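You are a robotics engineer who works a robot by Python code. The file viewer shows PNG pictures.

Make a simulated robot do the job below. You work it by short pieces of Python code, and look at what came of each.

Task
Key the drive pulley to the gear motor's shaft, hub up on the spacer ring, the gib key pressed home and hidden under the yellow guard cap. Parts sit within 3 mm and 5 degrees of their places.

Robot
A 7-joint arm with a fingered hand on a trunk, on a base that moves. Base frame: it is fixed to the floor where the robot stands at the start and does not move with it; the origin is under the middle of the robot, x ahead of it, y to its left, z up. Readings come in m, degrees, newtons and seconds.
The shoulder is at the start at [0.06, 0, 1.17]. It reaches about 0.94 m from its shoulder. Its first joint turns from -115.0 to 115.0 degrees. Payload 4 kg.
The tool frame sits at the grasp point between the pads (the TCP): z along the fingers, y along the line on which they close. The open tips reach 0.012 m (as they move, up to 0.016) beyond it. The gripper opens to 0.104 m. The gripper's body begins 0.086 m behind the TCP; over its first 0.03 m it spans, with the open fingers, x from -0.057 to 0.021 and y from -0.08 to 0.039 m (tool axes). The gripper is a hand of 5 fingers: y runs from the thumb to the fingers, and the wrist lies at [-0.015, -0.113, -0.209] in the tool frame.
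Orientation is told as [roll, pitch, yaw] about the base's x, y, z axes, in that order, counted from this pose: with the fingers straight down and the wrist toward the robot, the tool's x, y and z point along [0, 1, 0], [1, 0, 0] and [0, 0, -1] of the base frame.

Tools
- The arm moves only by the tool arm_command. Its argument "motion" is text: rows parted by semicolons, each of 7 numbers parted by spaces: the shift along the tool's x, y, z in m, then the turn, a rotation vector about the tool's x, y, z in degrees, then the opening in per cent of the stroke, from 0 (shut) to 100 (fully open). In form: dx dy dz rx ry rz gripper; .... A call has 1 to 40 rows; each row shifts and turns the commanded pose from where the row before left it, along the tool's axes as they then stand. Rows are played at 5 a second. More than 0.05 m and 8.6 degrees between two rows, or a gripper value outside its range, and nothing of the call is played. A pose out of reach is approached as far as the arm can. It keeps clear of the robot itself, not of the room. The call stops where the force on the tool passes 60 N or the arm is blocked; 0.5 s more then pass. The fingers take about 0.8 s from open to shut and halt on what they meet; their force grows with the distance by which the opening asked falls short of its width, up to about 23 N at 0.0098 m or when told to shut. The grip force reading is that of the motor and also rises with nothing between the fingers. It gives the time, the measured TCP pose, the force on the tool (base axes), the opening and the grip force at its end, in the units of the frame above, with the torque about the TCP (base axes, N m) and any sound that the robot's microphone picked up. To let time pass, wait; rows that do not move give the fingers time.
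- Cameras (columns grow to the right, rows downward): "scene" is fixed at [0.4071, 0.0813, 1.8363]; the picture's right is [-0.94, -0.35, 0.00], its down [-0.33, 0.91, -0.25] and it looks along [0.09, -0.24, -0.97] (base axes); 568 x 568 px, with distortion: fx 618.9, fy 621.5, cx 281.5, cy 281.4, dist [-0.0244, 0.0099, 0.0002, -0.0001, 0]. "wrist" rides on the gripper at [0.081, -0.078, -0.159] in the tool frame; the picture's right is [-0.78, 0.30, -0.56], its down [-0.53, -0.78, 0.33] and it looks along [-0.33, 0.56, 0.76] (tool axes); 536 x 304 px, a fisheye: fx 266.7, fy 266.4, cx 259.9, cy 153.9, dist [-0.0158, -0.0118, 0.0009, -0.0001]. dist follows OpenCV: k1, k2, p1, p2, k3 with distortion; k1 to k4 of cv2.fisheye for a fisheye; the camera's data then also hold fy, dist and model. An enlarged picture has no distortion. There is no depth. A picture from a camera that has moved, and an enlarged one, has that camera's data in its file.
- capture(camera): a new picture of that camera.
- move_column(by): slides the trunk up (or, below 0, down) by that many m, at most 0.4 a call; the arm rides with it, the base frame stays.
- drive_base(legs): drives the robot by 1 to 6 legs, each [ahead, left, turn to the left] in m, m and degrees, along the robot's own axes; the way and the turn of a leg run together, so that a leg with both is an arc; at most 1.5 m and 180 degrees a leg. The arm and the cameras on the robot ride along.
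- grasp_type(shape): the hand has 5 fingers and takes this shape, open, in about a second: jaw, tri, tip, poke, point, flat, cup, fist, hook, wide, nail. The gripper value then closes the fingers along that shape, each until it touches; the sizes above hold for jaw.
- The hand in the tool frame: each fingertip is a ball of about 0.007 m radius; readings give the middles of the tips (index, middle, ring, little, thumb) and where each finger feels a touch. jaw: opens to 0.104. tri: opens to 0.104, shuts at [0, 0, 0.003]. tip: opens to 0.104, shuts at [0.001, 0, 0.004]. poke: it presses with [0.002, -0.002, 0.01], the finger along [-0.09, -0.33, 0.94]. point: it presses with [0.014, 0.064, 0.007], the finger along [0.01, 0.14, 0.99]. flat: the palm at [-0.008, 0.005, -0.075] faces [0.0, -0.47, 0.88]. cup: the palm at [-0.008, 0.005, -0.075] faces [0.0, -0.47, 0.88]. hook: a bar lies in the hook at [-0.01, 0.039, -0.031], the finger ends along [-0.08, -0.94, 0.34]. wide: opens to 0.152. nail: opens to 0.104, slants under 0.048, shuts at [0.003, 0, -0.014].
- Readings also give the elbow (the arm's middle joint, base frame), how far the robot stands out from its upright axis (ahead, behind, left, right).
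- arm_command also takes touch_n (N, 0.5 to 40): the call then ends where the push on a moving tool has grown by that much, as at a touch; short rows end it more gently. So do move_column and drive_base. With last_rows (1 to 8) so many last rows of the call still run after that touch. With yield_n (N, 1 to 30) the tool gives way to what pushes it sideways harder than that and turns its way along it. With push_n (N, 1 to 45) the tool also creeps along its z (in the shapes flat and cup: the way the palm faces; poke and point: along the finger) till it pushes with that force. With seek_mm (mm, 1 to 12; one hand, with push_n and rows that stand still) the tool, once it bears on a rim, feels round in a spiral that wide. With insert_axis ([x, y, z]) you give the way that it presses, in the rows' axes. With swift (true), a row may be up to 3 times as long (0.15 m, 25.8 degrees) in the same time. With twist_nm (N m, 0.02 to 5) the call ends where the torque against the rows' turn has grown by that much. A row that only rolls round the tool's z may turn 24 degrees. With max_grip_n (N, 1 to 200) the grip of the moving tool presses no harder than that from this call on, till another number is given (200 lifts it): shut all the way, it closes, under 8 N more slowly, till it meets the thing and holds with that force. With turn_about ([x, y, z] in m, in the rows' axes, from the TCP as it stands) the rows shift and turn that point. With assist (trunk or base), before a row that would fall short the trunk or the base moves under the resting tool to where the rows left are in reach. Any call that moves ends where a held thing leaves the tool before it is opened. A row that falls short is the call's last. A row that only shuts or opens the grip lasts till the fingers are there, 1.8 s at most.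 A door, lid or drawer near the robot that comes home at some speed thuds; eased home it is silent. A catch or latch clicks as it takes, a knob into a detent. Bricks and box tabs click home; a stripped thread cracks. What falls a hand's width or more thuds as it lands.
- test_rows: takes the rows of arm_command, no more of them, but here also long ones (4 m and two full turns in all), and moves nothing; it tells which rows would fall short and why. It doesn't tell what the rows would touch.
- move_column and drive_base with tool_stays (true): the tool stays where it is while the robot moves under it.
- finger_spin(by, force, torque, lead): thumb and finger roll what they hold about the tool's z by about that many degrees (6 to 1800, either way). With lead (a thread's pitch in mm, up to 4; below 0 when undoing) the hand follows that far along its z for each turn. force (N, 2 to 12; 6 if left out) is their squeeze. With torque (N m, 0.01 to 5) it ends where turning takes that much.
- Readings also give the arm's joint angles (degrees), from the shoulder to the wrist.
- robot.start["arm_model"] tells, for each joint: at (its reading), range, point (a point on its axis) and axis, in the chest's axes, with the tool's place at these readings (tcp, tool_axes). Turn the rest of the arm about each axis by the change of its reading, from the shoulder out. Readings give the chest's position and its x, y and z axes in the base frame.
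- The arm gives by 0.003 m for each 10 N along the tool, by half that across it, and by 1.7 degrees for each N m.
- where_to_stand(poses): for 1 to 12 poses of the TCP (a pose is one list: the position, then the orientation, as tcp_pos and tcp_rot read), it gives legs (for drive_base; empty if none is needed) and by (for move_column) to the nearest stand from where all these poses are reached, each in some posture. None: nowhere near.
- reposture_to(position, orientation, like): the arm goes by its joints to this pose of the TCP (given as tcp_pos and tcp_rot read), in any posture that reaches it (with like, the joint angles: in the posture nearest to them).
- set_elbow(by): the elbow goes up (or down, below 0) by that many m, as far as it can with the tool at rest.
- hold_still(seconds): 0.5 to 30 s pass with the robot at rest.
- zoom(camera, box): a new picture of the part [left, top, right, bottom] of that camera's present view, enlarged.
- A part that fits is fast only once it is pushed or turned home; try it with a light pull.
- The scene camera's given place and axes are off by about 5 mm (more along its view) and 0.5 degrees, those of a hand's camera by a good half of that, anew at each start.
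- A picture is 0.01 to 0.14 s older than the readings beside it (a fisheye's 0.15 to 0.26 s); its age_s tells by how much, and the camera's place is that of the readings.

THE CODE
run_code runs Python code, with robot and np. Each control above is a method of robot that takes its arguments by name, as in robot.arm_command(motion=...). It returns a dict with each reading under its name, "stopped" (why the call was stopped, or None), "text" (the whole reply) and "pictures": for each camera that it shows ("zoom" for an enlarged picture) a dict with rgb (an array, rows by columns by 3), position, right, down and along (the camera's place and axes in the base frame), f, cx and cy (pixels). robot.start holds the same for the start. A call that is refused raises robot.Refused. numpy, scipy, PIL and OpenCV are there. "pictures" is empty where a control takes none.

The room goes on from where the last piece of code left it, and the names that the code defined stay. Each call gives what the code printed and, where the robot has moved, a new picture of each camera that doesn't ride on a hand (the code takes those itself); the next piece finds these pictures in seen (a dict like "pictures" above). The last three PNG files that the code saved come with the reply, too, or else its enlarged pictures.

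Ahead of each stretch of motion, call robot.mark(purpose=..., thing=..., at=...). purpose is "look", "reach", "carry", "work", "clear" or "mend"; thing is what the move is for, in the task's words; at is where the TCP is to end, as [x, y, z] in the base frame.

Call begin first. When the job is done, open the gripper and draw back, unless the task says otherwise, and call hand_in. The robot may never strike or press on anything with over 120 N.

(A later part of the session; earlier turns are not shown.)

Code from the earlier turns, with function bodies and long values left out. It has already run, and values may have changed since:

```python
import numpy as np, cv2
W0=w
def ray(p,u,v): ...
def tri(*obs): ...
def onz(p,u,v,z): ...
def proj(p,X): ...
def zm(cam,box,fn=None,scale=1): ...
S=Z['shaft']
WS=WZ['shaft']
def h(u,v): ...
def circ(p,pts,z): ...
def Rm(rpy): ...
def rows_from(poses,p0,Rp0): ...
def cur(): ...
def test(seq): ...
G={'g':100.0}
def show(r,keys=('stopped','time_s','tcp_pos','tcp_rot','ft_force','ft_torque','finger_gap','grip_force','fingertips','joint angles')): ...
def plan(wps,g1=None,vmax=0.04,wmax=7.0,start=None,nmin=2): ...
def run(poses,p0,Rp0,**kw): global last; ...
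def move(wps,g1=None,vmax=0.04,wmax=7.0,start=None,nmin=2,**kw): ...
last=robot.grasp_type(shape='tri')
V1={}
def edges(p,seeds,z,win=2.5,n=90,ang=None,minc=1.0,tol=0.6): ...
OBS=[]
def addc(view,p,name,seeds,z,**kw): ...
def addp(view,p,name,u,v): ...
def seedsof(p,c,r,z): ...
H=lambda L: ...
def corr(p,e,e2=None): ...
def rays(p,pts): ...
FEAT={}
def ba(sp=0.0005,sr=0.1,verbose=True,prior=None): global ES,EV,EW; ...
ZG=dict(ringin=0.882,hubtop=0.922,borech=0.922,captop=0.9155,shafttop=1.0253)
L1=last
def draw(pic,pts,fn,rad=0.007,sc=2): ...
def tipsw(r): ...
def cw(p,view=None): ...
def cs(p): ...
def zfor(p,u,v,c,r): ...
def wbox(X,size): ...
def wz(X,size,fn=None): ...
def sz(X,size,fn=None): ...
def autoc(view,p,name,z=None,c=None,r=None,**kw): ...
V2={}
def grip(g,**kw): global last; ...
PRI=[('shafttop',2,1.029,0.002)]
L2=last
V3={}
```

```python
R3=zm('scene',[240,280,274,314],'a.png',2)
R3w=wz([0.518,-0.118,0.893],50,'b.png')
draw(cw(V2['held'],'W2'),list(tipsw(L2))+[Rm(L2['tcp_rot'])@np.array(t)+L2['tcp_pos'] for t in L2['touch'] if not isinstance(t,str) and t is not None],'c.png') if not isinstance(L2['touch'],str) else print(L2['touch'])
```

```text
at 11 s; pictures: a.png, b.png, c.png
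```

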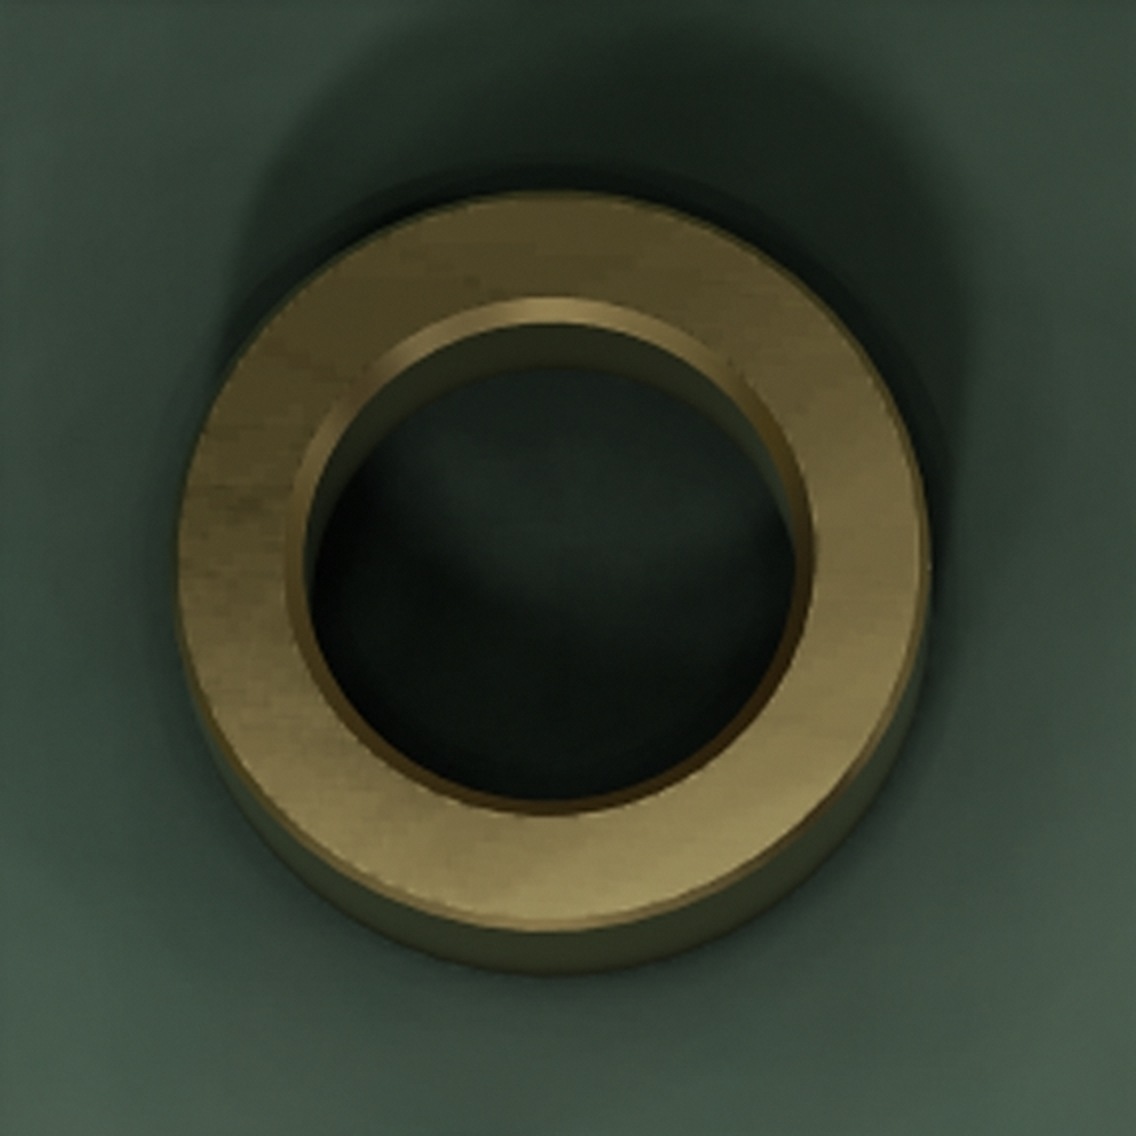

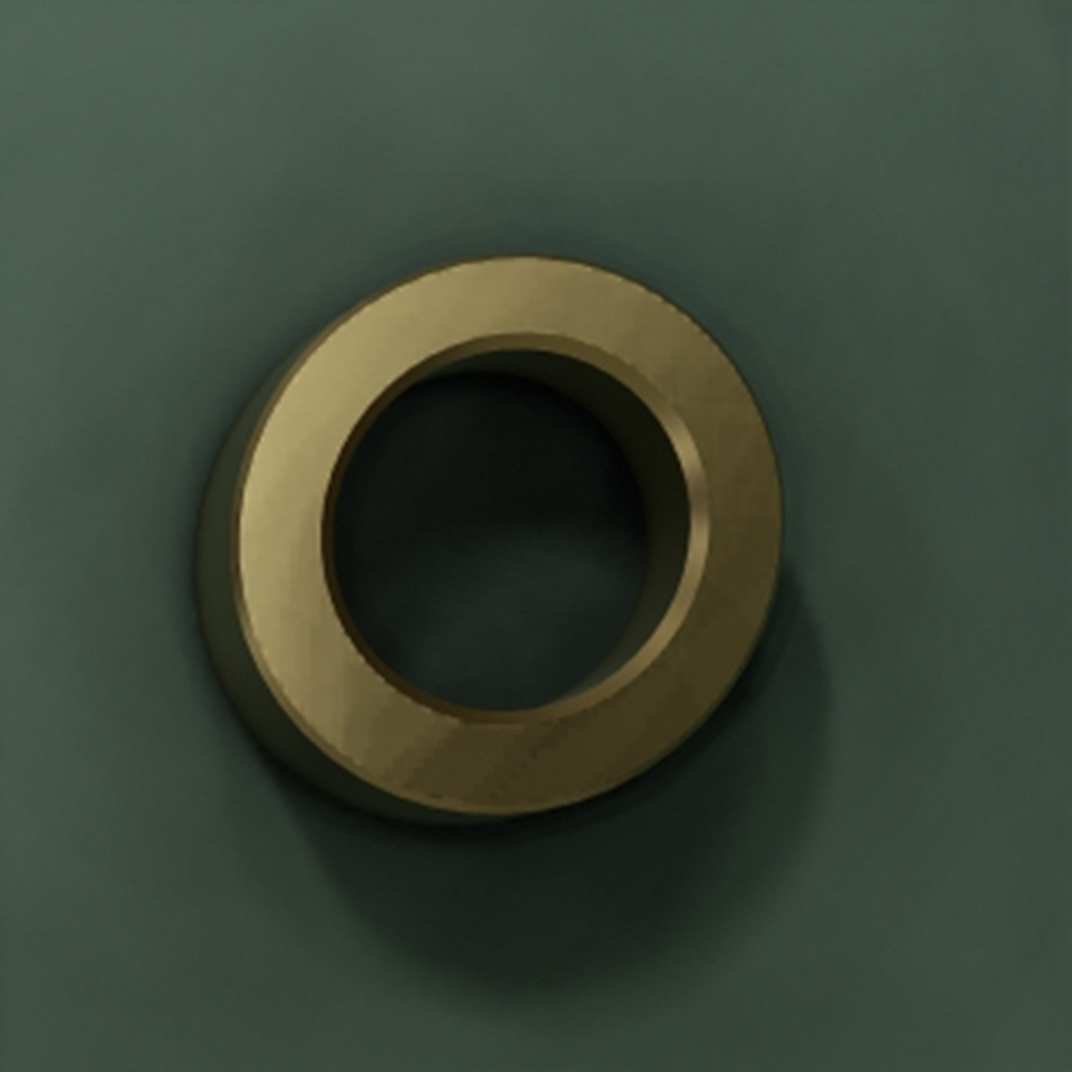

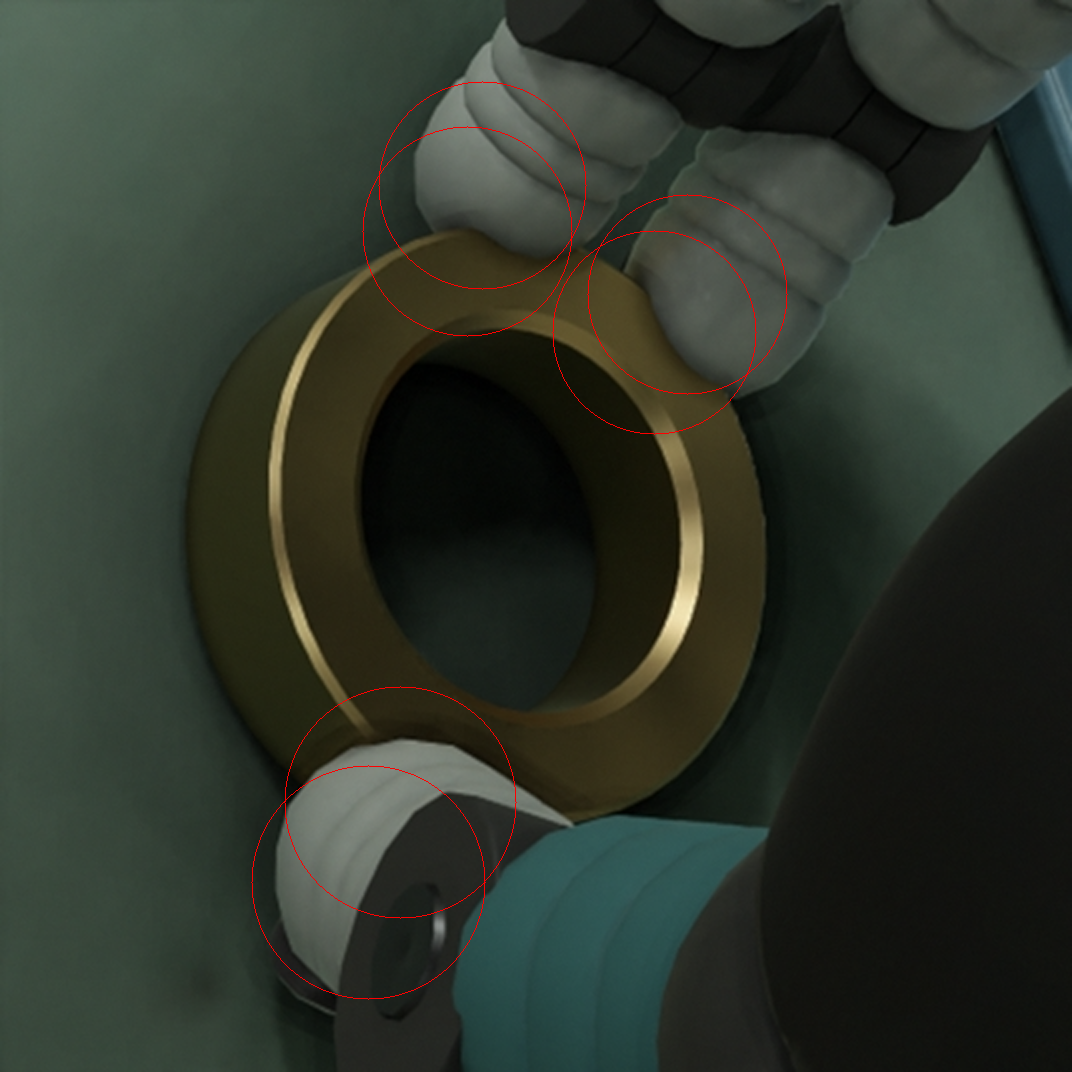

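```python
ZG['ring2']=0.8937
addc('S',R3,'ring2',H([(285,555),(552,296),(817,555),(550,816)]),0.882)
addc('W3',R3w,'ring2',H([(322,535),(520,333),(710,500),(490,725)]),0.896)
L3=last
ba(prior=PRI+[('ring2',2,FEAT['ringin'][2],0.0005)],verbose=False);print(FEAT['ring2'],FEAT['ringin'],EV['W3'])
F=FEAT['ring2']
robot.mark(purpose='mend',thing='spacer ring',at=[F[0],F[1],0.893])
G['g']=5
move([((F[0]+0.004,F[1]-0.002,0.96),45),((F[0]+0.0003,F[1],0.905),45)],g1=52,vmax=0.03)
V4={};V4['ring']=wz(F[:3],90,'a.png')
draw(cw(V4['ring']),list(tipsw(last)),'a.png')
```

```text
S ring2 35 [ 0.5224 -0.1163] 0.01347 0.1
W3 ring2 79 [ 0.5149 -0.1179] 0.01315 0.11
[ 0.5162 -0.1172  0.8934  0.0133] [ 0.5126 -0.127   0.8959  0.0132] [ 0.0003 -0.      0.0012 -0.0002 -0.0029 -0.0001]
time_s: 12.6
tcp_pos: [0.5159, -0.1174, 0.904]
tcp_rot: [-0.3, 0.3, 45.2]
ft_force: [0.7, -0.5, -0.1]
ft_torque: [-0.01, -0.01, 0.03]
finger_gap: 0.0515
grip_force: 0.1
shape: tri
fingertips: [[0.0097, 0.0345, 0.0053], [-0.0088, 0.0336, 0.0039], [-0.0253, -0.0073, -0.0553], [-0.0367, -0.008, -0.0605], [-0.0004, -0.034, 0.0033]]
joint angles: [41.1, 47.5, 16.6, 101.9, 49.1, 31.4, -118.7]
elbow: [0.2521, -0.172, 1.407]
joints allow a turn about the tool's z of: [360.0, -150.0]
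trunk travel left (down, up): [-0.75, 0.24]
robot x, y, heading: [0.0001, -0.0005, -0.1]
stands out: [0.577, 0.276, 0.276, 0.276]
chest position: [0.002, 0.0004, 1.1709]
chest axes: [[1.0, 0.0, -0.0014], [0.0, 1.0, 0.0003], [0.0014, -0.0003, 1.0]]
at 13 s; pictures: scene, a.png
```

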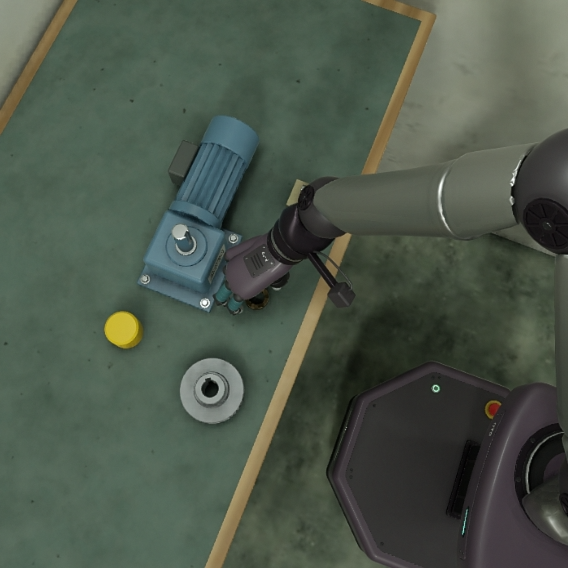

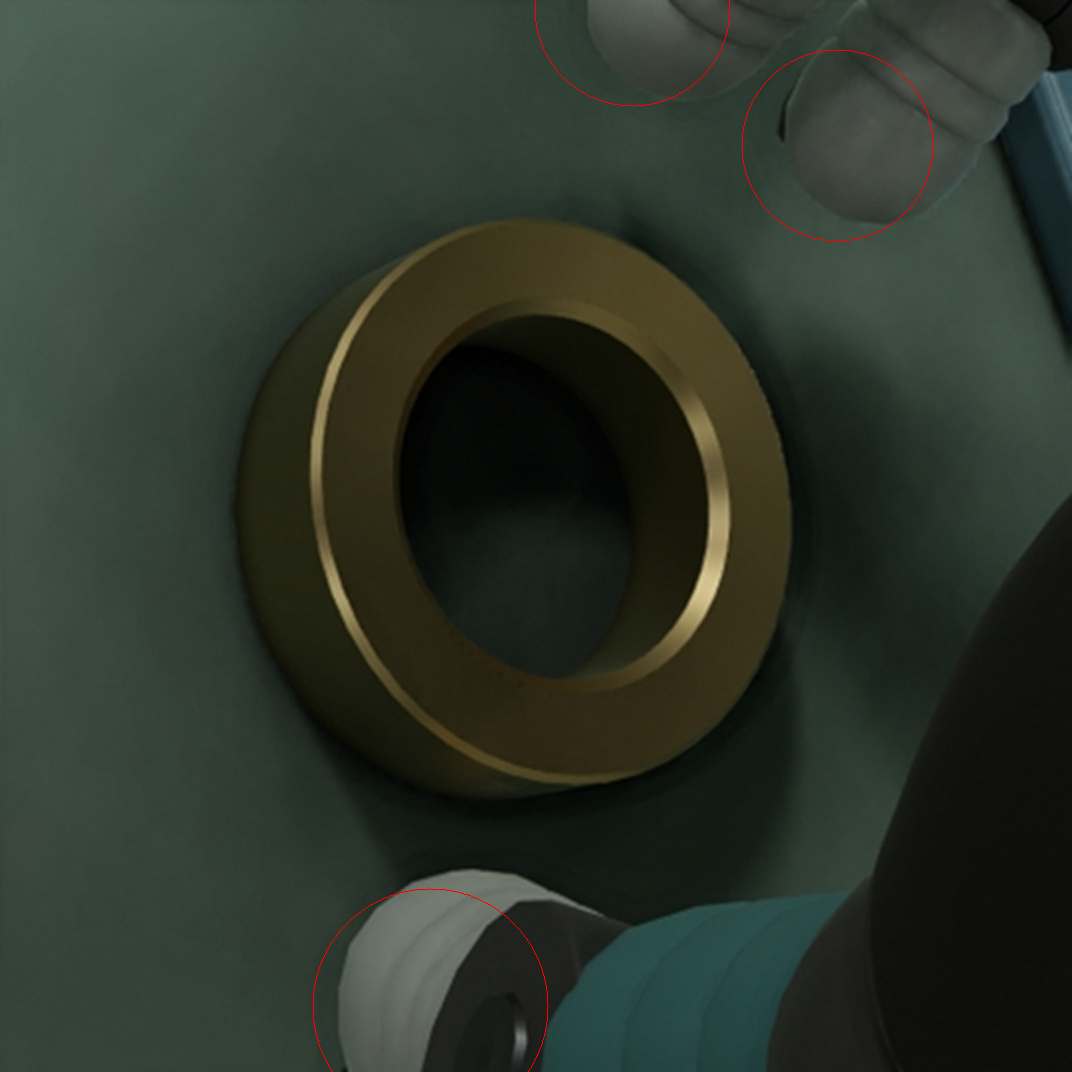

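```python
def camtool(p,r):
    R=Rm(r['tcp_rot']);return R.T@(p['position']-np.array(r['tcp_pos'])),R.T@p['along']
for p,r in ((W0,robot.start),(V1['ring'],L1),(V2['held'],L2),(R3w,L3),(V4['ring'],last)): print(camtool(p,r),p['age_s'])
addc('W4',V4['ring'],'ring2',H([(393,465),(540,297),(730,520),(580,692),(680,370),(690,645)]),0.8965,win=2)
L4=last
ba(prior=PRI)
```

```text
(array([ 0.082 , -0.079 , -0.1606]), array([-0.3332,  0.5555,  0.7619])) 0.179
(array([ 0.0816, -0.0781, -0.1595]), array([-0.3324,  0.5537,  0.7635])) 0.179
(array([ 0.0808, -0.0769, -0.1595]), array([-0.332 ,  0.5543,  0.7632])) 0.179
(array([ 0.0805, -0.078 , -0.1605]), array([-0.3353,  0.5543,  0.7618])) 0.167
(array([ 0.0807, -0.078 , -0.1607]), array([-0.3323,  0.5568,  0.7611])) 0.157
W4 ring2 65 [ 0.5173 -0.1171] 0.01333 0.13
S ringin 0.17; S hubtop 0.18; S borech 0.26; S captop 0.16; S shafttop 0.19; W1 ringin 0.24; W1 hubtop 0.26; W1 borech 0.22; W1 captop 0.34; W0 ringin 0.17; W0 hubtop 0.29; W0 borech 0.38; W0 captop 0.26; S boltA 0.64; W0 boltA 0.93; S boltB 0.75; W0 boltB 2.08; S blk1 0.05; W0 blk1 0.12; S blk2 0.16; W0 blk2 0.44; S blk4 0.01; W0 blk4 0.03; S keyt2 0.11; W0 keyt2 0.25; S keyt1 0.11; W0 keyt1 0.27; S kwb1 0.16; W0 kwb1 0.38; S kwb2 0.11; W0 kwb2 0.24; S pk1 0.16; W0 pk1 0.23; S pk2 0.53; W0 pk2 0.69; W1 pk1 0.23; W1 pk2 0.16; W2 ringin 0.23; W2 pk1 0.05; W2 pk2 0.17; S kwt1 0.07; W0 kwt1 0.15; S kwt2 0.22; W0 kwt2 0.57; S ring2 0.24; W3 ring2 0.19; W4 ring2 0.2; fix W1 [ 0.28 -0.3 ]; fix W1 [-0.68 -0.17]; fix W1 [0.9  0.79]; fix W0 [-0.44  0.69]; fix W0 [-0.71 -0.31]; fix W0 [-0.57 -0.05]; fix W0 [ 0.39 -0.33]; fix S [ 0.27 -0.33]; fix S [-0.09 -0.23]; fix S [-0.25 -0.41]; fix S [-0.39  0.37]; 
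cost 43.74119481858457
scene [-0.0007 -0.0019  0.0024] [-0.0312  0.3318 -0.3396] wrist [-0.001   0.0003  0.0029] [-0.092  -0.2873  0.015 ] [0.0006 0.0006 0.001 ]
W0 [ 0.0001  0.0001 -0.0003] [ 0.0447 -0.0137  0.0474]
W1 [ 0.0002  0.0003 -0.0004] [-0.0128  0.0328 -0.064 ]
W2 [-0.0003 -0.0002  0.0006] [-0.0217 -0.0096  0.0339]
W3 [0.0003 0.0001 0.0021] [ 0.0173 -0.2278  0.0038]
W4 [-0.0003 -0.0004 -0.0005] [-0.0258  0.1138 -0.0251]
ringin [ 0.5133 -0.1271  0.894   0.0132] [0.0006 0.0004 0.0013]
hubtop [0.5269 0.041  0.9278 0.0209] [0.0008 0.0005 0.0012]
borech [0.5269 0.041  0.9279 0.0129] [0.0008 0.0005 0.0012]
captop [0.6864 0.0042 0.92   0.0225] [0.001  0.0007 0.0012]
shafttop [ 0.6324 -0.1372  1.029   0.0101] [0.0008 0.0008 0.002 ]
boltA [ 0.588  -0.0794  0.8953] [0.0009 0.0006 0.0016]
boltB [ 0.5854 -0.1934  0.8964] [0.0009 0.0007 0.0018]
blk1 [ 0.5235 -0.3186  0.9079] [0.0008 0.0007 0.0015]
blk2 [ 0.484  -0.3175  0.9078] [0.0008 0.0007 0.0015]
blk4 [ 0.5247 -0.2711  0.9079] [0.0007 0.0006 0.0014]
keyt2 [ 0.5004 -0.2908  0.939 ] [0.0007 0.0006 0.0014]
keyt1 [ 0.5083 -0.291   0.9387] [0.0007 0.0006 0.0014]
kwb1 [ 0.6216 -0.1331  0.9916] [0.0008 0.0006 0.0012]
kwb2 [ 0.6216 -0.1415  0.9917] [0.0008 0.0006 0.0012]
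pk1 [0.5388 0.0305 0.9278] [0.0008 0.0005 0.0012]
pk2 [0.5319 0.0259 0.9278] [0.0008 0.0005 0.0012]
kwt1 [ 0.6251 -0.1333  1.0278] [0.0008 0.0006 0.0011]
kwt2 [ 0.6249 -0.1415  1.0277] [0.0008 0.0006 0.0011]
ring2 [ 0.5168 -0.1171  0.8925  0.0133] [0.0006 0.0005 0.0016]
at 13 s; pictures: none, as the robot has not moved
```

```python
move([((0.5165,-0.1172,0.888),45)],vmax=0.003,touch_n=2.5)
V5={};V5['ring']=wz(FEAT['ring2'][:3],110)
draw(cw(V5['ring']),list(tipsw(last)),'a.png')
```

```text
time_s: 14.7
tcp_pos: [0.5161, -0.1153, 0.8922]
tcp_rot: [0.2, -0.1, 44.8]
ft_force: [-0.3, 0.6, 0.4]
ft_torque: [0.0, 0.0, -0.03]
finger_gap: 0.0538
grip_force: 0.0
shape: tri
fingertips: [[0.0096, 0.0344, 0.0046], [-0.0088, 0.0336, 0.0039], [-0.0253, -0.0073, -0.0553], [-0.0367, -0.008, -0.0605], [-0.0004, -0.034, 0.0033]]
joint angles: [42.1, 49.6, 17.7, 101.7, 49.9, 30.2, -120.2]
elbow: [0.257, -0.1777, 1.3974]
joints allow a turn about the tool's z of: [360.0, -150.0]
trunk travel left (down, up): [-0.75, 0.24]
robot x, y, heading: [0.0001, -0.0005, -0.1]
stands out: [0.576, 0.276, 0.276, 0.276]
chest position: [0.002, 0.0004, 1.1708]
chest axes: [[1.0, 0.0, -0.0015], [0.0, 1.0, 0.0003], [0.0015, -0.0003, 1.0]]
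stopped in row 8: the force on the tool changed by as much as was asked; the commanded pose now lies on the row's line, as far along as the tool got
at 15 s; pictures: scene, a.png
```

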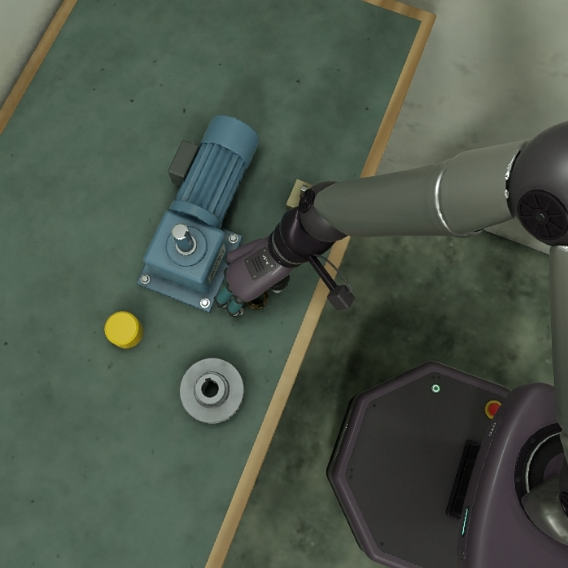

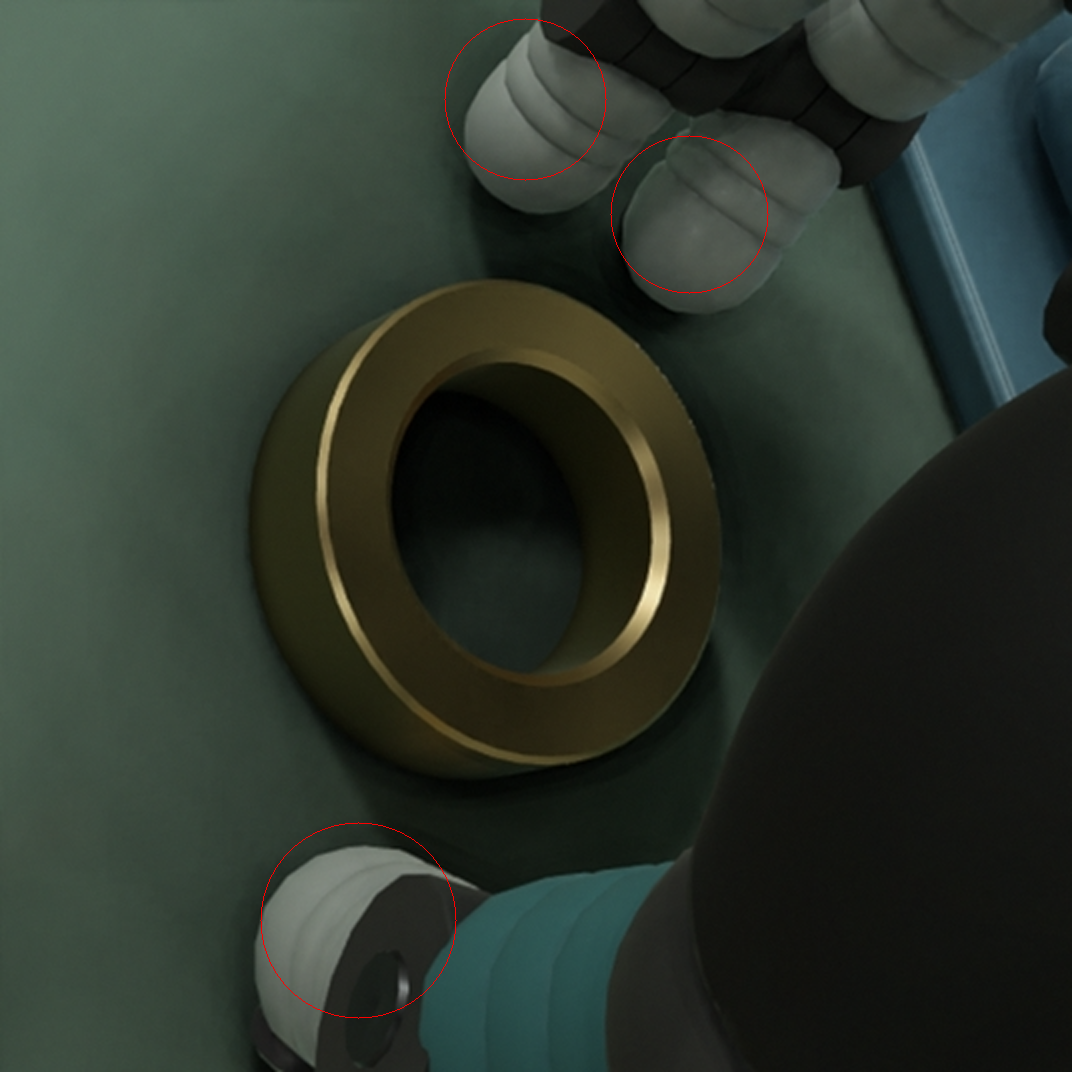

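```python
L5=last
grip(0,max_grip_n=7)
V5['held']=zm('wrist',wbox(FEAT['ring2'][:3],110),'a.png',2)
BOXH=wbox(FEAT['ring2'][:3],110)
robot.mark(purpose='carry',thing='spacer ring',at=[0.6325,-0.1375,0.985])
last=robot.arm_command(motion='0 0 -0.004 0 0 0 0; 0 0 -0.008 0 0 0 0; 0 0 -0.008 0 0 0 0');print(last['text'])
V5['up']=zm('wrist',BOXH,'b.png',2)
```

```text
time_s: 16.6
tcp_pos: [0.5162, -0.1154, 0.8925]
tcp_rot: [0.2, -0.1, 44.8]
ft_force: [-0.4, 0.0, 1.0]
mean force: [0.15, 0.15, 0.2]
ft_torque: [0.02, -0.02, -0.03]
finger_gap: 0.0285
grip_force: 6.5
shape: tri
fingertips: [[0.009, 0.0214, 0.0051], [-0.009, 0.0218, 0.0043], [-0.0253, -0.0068, -0.0603], [-0.0358, -0.0068, -0.067], [0.0002, -0.026, 0.0036]]
touch: [[0.0067, 0.0171, 0.0049], [-0.0064, 0.0171, 0.0043], -, -, [0.0008, -0.0195, 0.003]]
joint angles: [42.1, 49.5, 17.7, 101.7, 49.9, 30.2, -120.2]
elbow: [0.2568, -0.1789, 1.3966]
joints allow a turn about the tool's z of: [360.0, -150.0]
trunk travel left (down, up): [-0.75, 0.24]
robot x, y, heading: [0.0001, -0.0005, -0.1]
stands out: [0.576, 0.276, 0.276, 0.276]
chest position: [0.002, 0.0004, 1.1709]
chest axes: [[1.0, 0.0, -0.0015], [0.0, 1.0, 0.0003], [0.0015, -0.0003, 1.0]]
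time_s: 17.7
tcp_pos: [0.5157, -0.1181, 0.912]
tcp_rot: [0.1, -0.1, 44.8]
ft_force: [0.1, 0.0, -0.6]
ft_torque: [0.01, -0.02, -0.01]
finger_gap: 0.0292
grip_force: 7.1
shape: tri
fingertips: [[0.0081, 0.0204, 0.0045], [-0.0093, 0.021, 0.0041], [-0.0249, -0.0046, -0.0654], [-0.0369, -0.0055, -0.0711], [0.0002, -0.026, 0.0036]]
touch: [[0.0072, 0.0157, 0.0036], [-0.007, 0.016, 0.0039], -, -, [0.0004, -0.0204, 0.0032]]
joint angles: [41.7, 46.5, 17.0, 102.3, 48.9, 32.0, -117.8]
elbow: [0.2475, -0.1705, 1.4093]
joints allow a turn about the tool's z of: [30.0, -150.0]
trunk travel left (down, up): [-0.75, 0.24]
robot x, y, heading: [0.0001, -0.0005, -0.1]
stands out: [0.575, 0.276, 0.276, 0.276]
chest position: [0.002, 0.0004, 1.1709]
chest axes: [[1.0, 0.0, -0.0015], [0.0, 1.0, 0.0003], [0.0015, -0.0003, 1.0]]
at 18 s; pictures: scene, a.png, b.png
```

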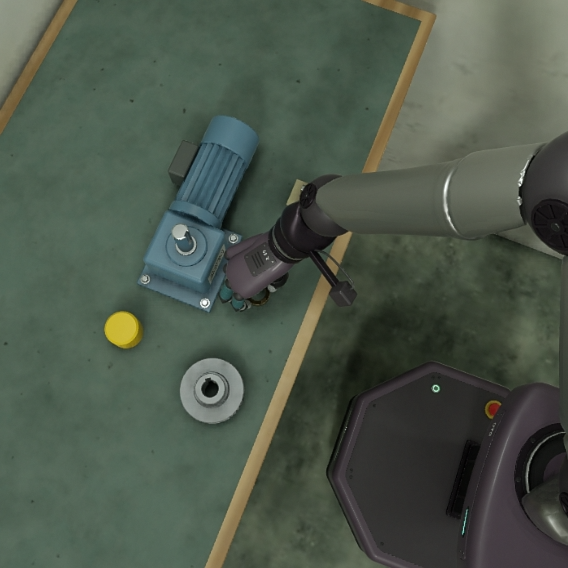

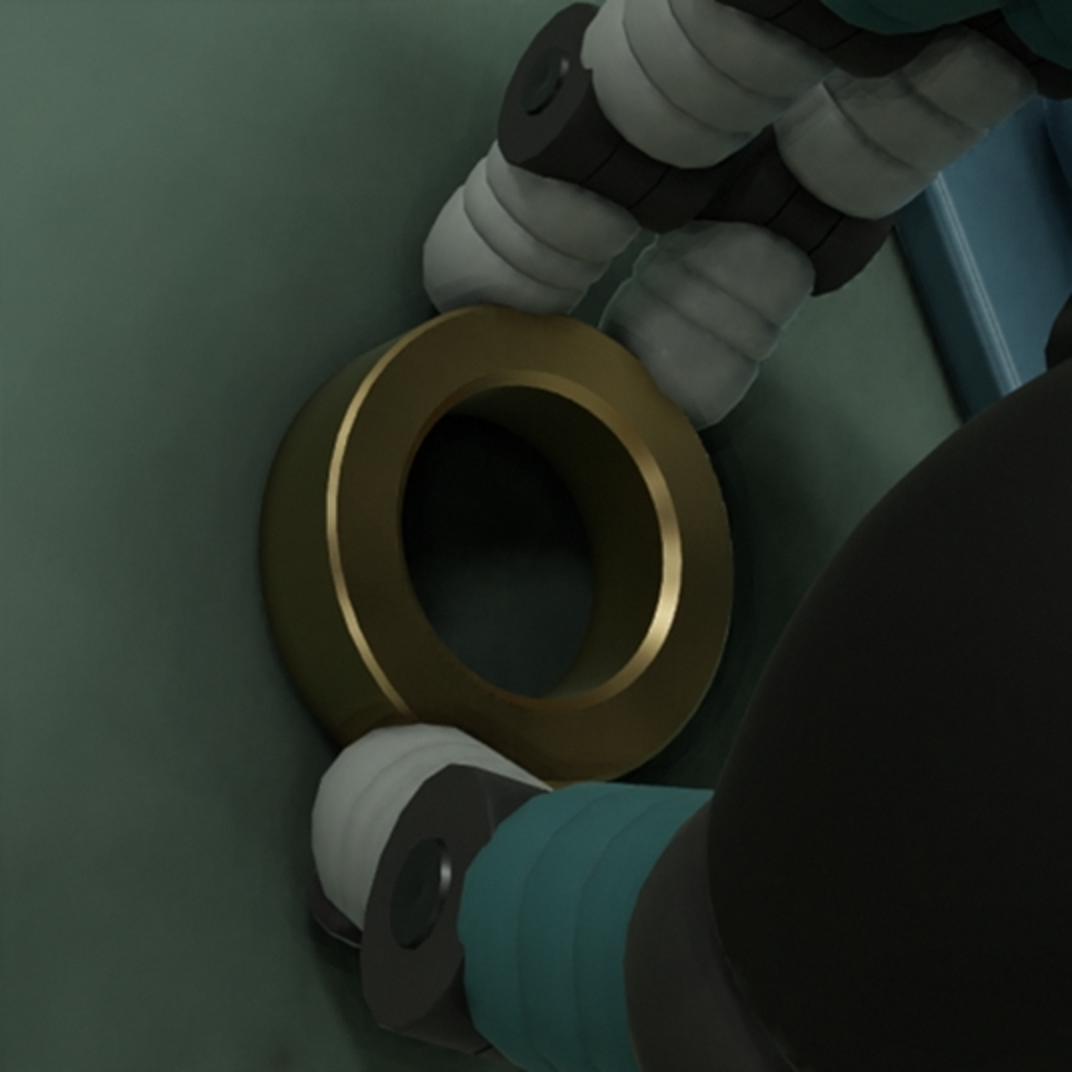

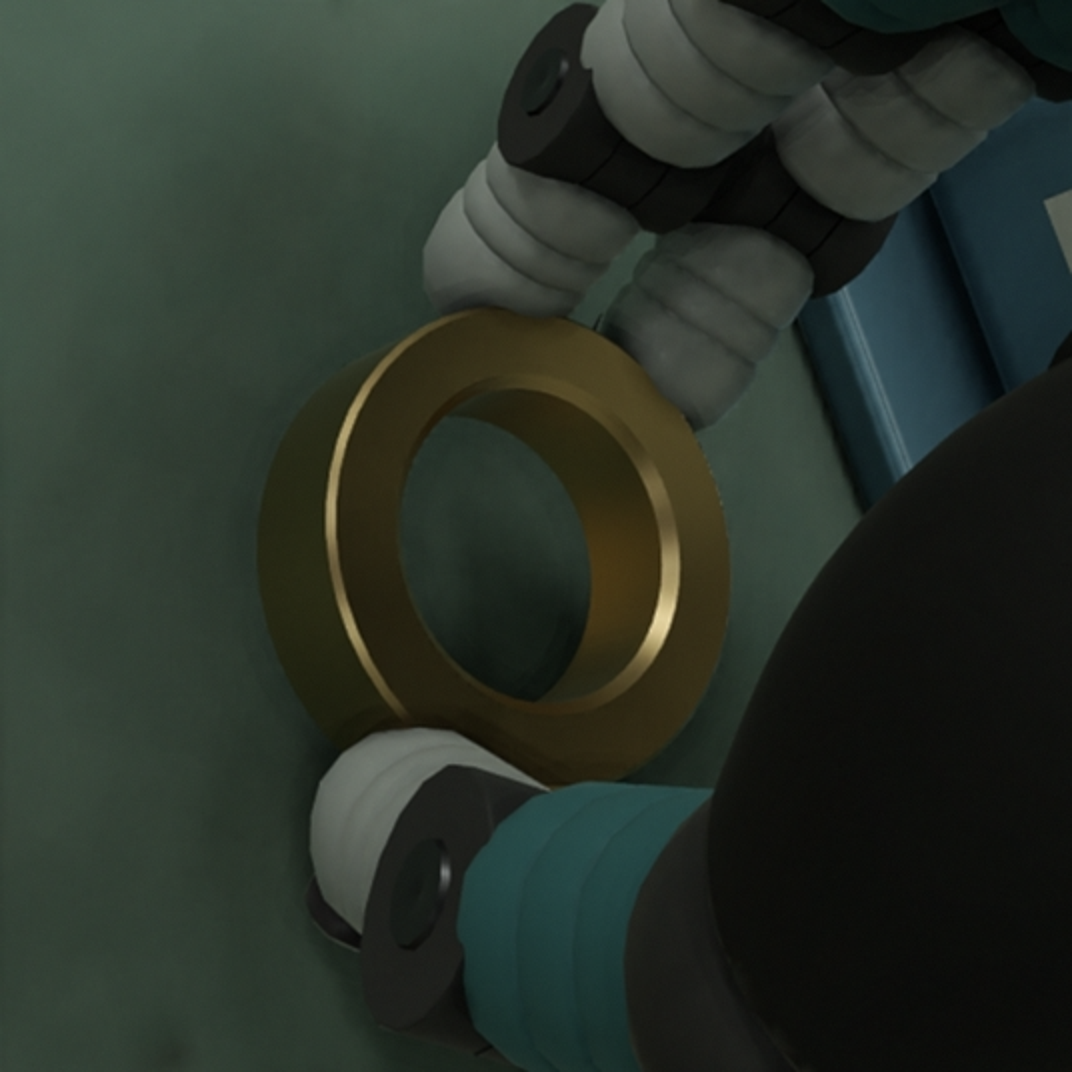

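```python
move([((0.521,-0.119,0.96),45),((0.560,-0.126,1.05),45),((0.6333,-0.1365,1.064),45)],vmax=0.025)
V6={};L6=last
V6['both']=wz([0.6325,-0.1375,1.045],130,'a.png')
V6['held']=zm('wrist',BOXH)
V6['s']=sz([0.6325,-0.1375,1.045],60,'b.png')
```

```text
time_s: 20.4
tcp_pos: [0.6328, -0.1361, 1.0643]
tcp_rot: [0.1, -0.1, 44.9]
ft_force: [-0.6, 0.1, -0.3]
ft_torque: [0.0, 0.03, -0.04]
finger_gap: 0.0292
grip_force: 7.2
shape: tri
fingertips: [[0.0081, 0.0204, 0.0045], [-0.0093, 0.021, 0.0041], [-0.0249, -0.0046, -0.0654], [-0.0369, -0.0055, -0.0711], [0.0002, -0.026, 0.0036]]
touch: [[0.007, 0.017, 0.004], [-0.0074, 0.0165, 0.0039], -, -, [0.0, -0.02, 0.0027]]
joint angles: [29.4, 42.6, 8.4, 73.7, 35.7, 55.0, -87.4]
elbow: [0.2645, -0.1156, 1.43]
joints allow a turn about the tool's z of: [190.0, -70.0]
trunk travel left (down, up): [-0.75, 0.24]
robot x, y, heading: [0.0001, -0.0005, -0.1]
stands out: [0.694, 0.276, 0.276, 0.292]
chest position: [0.002, -0.0004, 1.1688]
chest axes: [[1.0, 0.0, -0.0019], [0.0, 1.0, 0.0001], [0.0019, -0.0001, 1.0]]
at 20 s; pictures: scene, a.png, b.png
```

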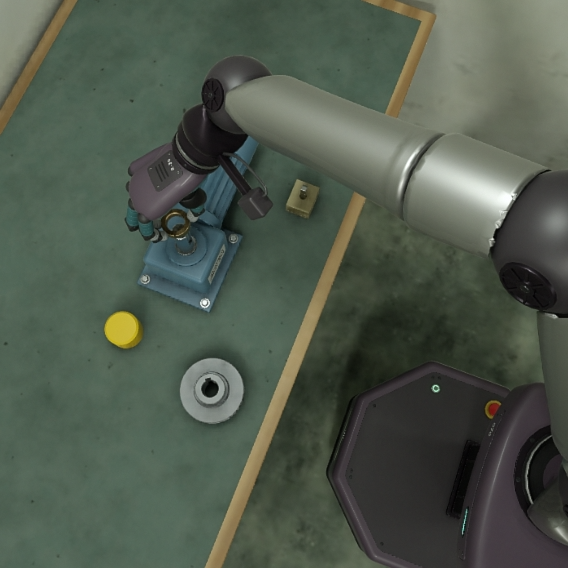

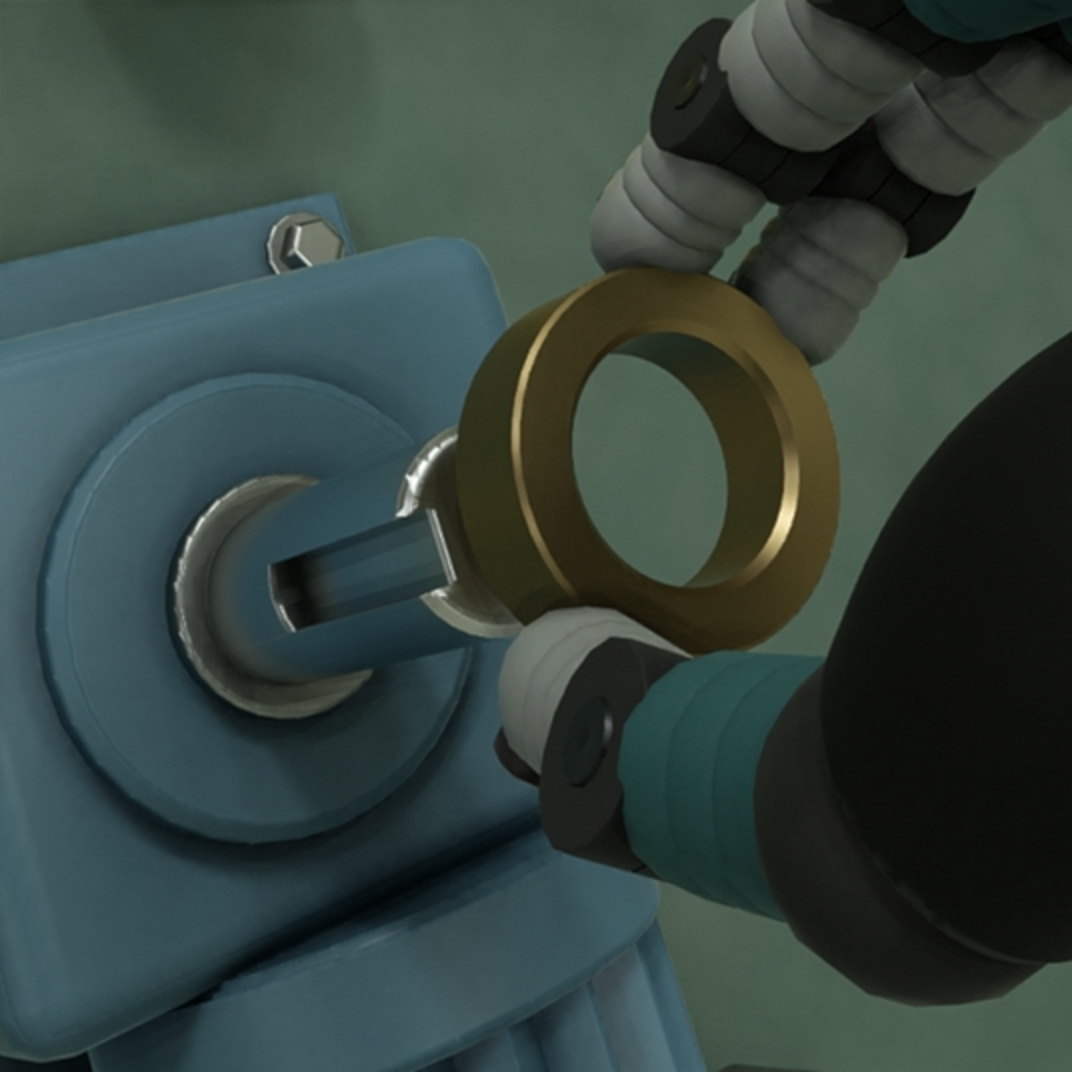

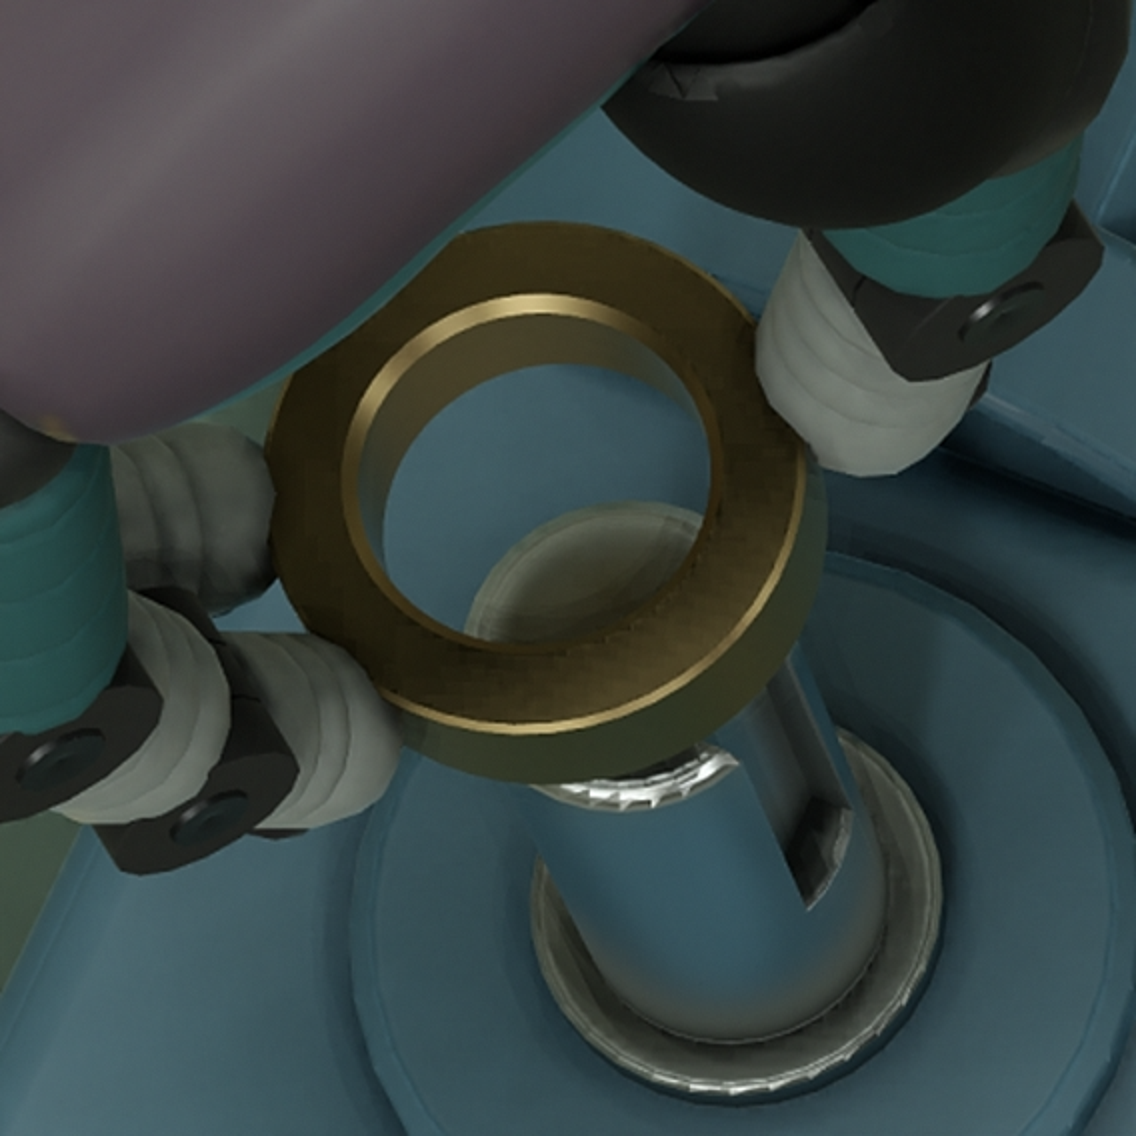

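```python
ZG['ring3']=1.065
B=V6['both']
addc('S',V6['s'],'ring3',H([(342,475),(540,294),(723,465),(520,654)]),1.065,win=2)
addc('W6',B,'ring3',H([(569,430),(660,318),(800,470),(690,599),(760,365),(770,565)]),1.065,win=2)
for n,q in dict(kwb1=(269,566),kwb2=(292,633),kwt1=(428,510),kwt2=(449,586)).items(): addp('W6',B,n,*h(*q))
ba(sp=0.0008,sr=0.15,prior=[('shafttop',2,1.028,0.001)])
def drawc(pic,circles,fn,sc=2):
    im=cv2.resize(pic['rgb'][...,::-1],None,fx=sc,fy=sc,interpolation=cv2.INTER_CUBIC).copy()
    for c in circles:
        th=np.linspace(0,2*np.pi,70);U=proj(pic,np.c_[c[0]+c[3]*np.cos(th),c[1]+c[3]*np.sin(th),np.full(70,c[2])])*sc+0.5
        for u in U: cv2.circle(im,(int(round(u[0])),int(round(u[1]))),1,(0,0,255),-1)
    cv2.imwrite(fn,im)
Fs=FEAT['shafttop'];Fr=FEAT['ring3']
cl=[[*Fs[:2],Fs[2]-0.0015,0.012],[*Fs[:2],Fs[2]-0.057,0.012],[*Fs[:2],Fs[2]-0.0575,0.016],Fr,[*Fr[:2],Fr[2]-0.0105,0.019]]
drawc(cw(B,'W6'),cl,'a.png');drawc(cs(V6['s']),cl,'b.png')
```

```text
S ring3 71 [ 0.6372 -0.1356] 0.01335 0.1
W6 ring3 57 [ 0.638  -0.1385] 0.01349 0.17
S ringin 0.17; S hubtop 0.19; S borech 0.26; S captop 0.17; S shafttop 0.19; W1 ringin 0.24; W1 hubtop 0.27; W1 borech 0.22; W1 captop 0.34; W0 ringin 0.17; W0 hubtop 0.29; W0 borech 0.37; W0 captop 0.26; S boltA 0.64; W0 boltA 0.94; S boltB 0.75; W0 boltB 2.11; S blk1 0.01; W0 blk1 0.02; S blk2 0.14; W0 blk2 0.35; S blk4 0.04; W0 blk4 0.09; S keyt2 0.09; W0 keyt2 0.22; S keyt1 0.09; W0 keyt1 0.23; S kwb1 0.26; W0 kwb1 0.43; S kwb2 0.28; W0 kwb2 0.25; S pk1 0.14; W0 pk1 0.18; S pk2 0.51; W0 pk2 0.7; W1 pk1 0.29; W1 pk2 0.19; W2 ringin 0.23; W2 pk1 0.07; W2 pk2 0.11; S kwt1 0.12; W0 kwt1 0.09; S kwt2 0.18; W0 kwt2 0.56; S ring2 0.23; W3 ring2 0.18; W4 ring2 0.2; S ring3 0.22; W6 ring3 0.42; W6 kwb1 0.22; W6 kwb2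 0.48; W6 kwt1 0.4; W6 kwt2 1.12; fix W1 [ 0.19 -0.35]; fix W1 [-0.77 -0.22]; fix W1 [0.8  0.77]; fix W0 [-0.41  0.7 ]; fix W0 [-0.69 -0.29]; fix W0 [-0.54 -0.04]; fix W0 [ 0.43 -0.27]; fix S [ 0.33 -0.27]; fix S [-0.03 -0.16]; fix S [-0.19 -0.56]; fix S [-0.34  0.26]; 
cost 52.58532008382302
scene [-0.0011 -0.0012  0.0025] [ 0.0156  0.3505 -0.3213] wrist [-0.0009  0.0002  0.0025] [-0.0651 -0.2447  0.0406] [0.0007 0.0007 0.0011]
W0 [ 0.0003  0.     -0.0008] [0.0485 0.0306 0.0544]
W1 [ 0.0005  0.0003 -0.0008] [-0.0575  0.0689 -0.0589]
W2 [-0.0001 -0.0003  0.0001] [-0.0588  0.0132  0.0413]
W3 [0.0005 0.     0.0021] [ 0.0019 -0.1916 -0.0005]
W4 [-0.0001 -0.0005 -0.0007] [-0.0227  0.1217 -0.0286]
W6 [-0.0032  0.0002  0.0012] [ 0.1927 -0.0605 -0.009 ]
ringin [ 0.5134 -0.1272  0.894   0.0132] [0.0007 0.0004 0.0014]
hubtop [0.527  0.041  0.9278 0.0209] [0.0008 0.0006 0.0013]
borech [0.527  0.041  0.9278 0.0129] [0.0008 0.0006 0.0013]
captop [0.6865 0.0041 0.9201 0.0225] [0.0011 0.0007 0.0013]
shafttop [ 0.6327 -0.1375  1.028   0.0101] [0.0007 0.0007 0.001 ]
boltA [ 0.5881 -0.0795  0.8953] [0.0009 0.0006 0.0017]
boltB [ 0.5855 -0.1935  0.8965] [0.0009 0.0008 0.0018]
blk1 [ 0.5235 -0.3186  0.9081] [0.0008 0.0007 0.0016]
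blk2 [ 0.484  -0.3175  0.908 ] [0.0008 0.0007 0.0016]
blk4 [ 0.5247 -0.2711  0.9081] [0.0008 0.0006 0.0015]
keyt2 [ 0.5005 -0.2908  0.9391] [0.0007 0.0006 0.0015]
keyt1 [ 0.5083 -0.291   0.9388] [0.0008 0.0006 0.0015]
kwb1 [ 0.6217 -0.1332  0.9916] [0.0009 0.0006 0.0013]
kwb2 [ 0.6217 -0.1416  0.9917] [0.0009 0.0006 0.0013]
pk1 [0.539  0.0304 0.9278] [0.0009 0.0006 0.0013]
pk2 [0.532  0.0258 0.9278] [0.0008 0.0006 0.0013]
kwt1 [ 0.6251 -0.1334  1.0277] [0.0009 0.0006 0.0012]
kwt2 [ 0.625  -0.1416  1.0276] [0.0009 0.0006 0.0012]
ring2 [ 0.5168 -0.1171  0.8928  0.0133] [0.0007 0.0006 0.002 ]
ring3 [ 0.6332 -0.1371  1.066   0.0133] [0.0009 0.0006 0.0013]
at 20 s; pictures: a.png, b.png
```

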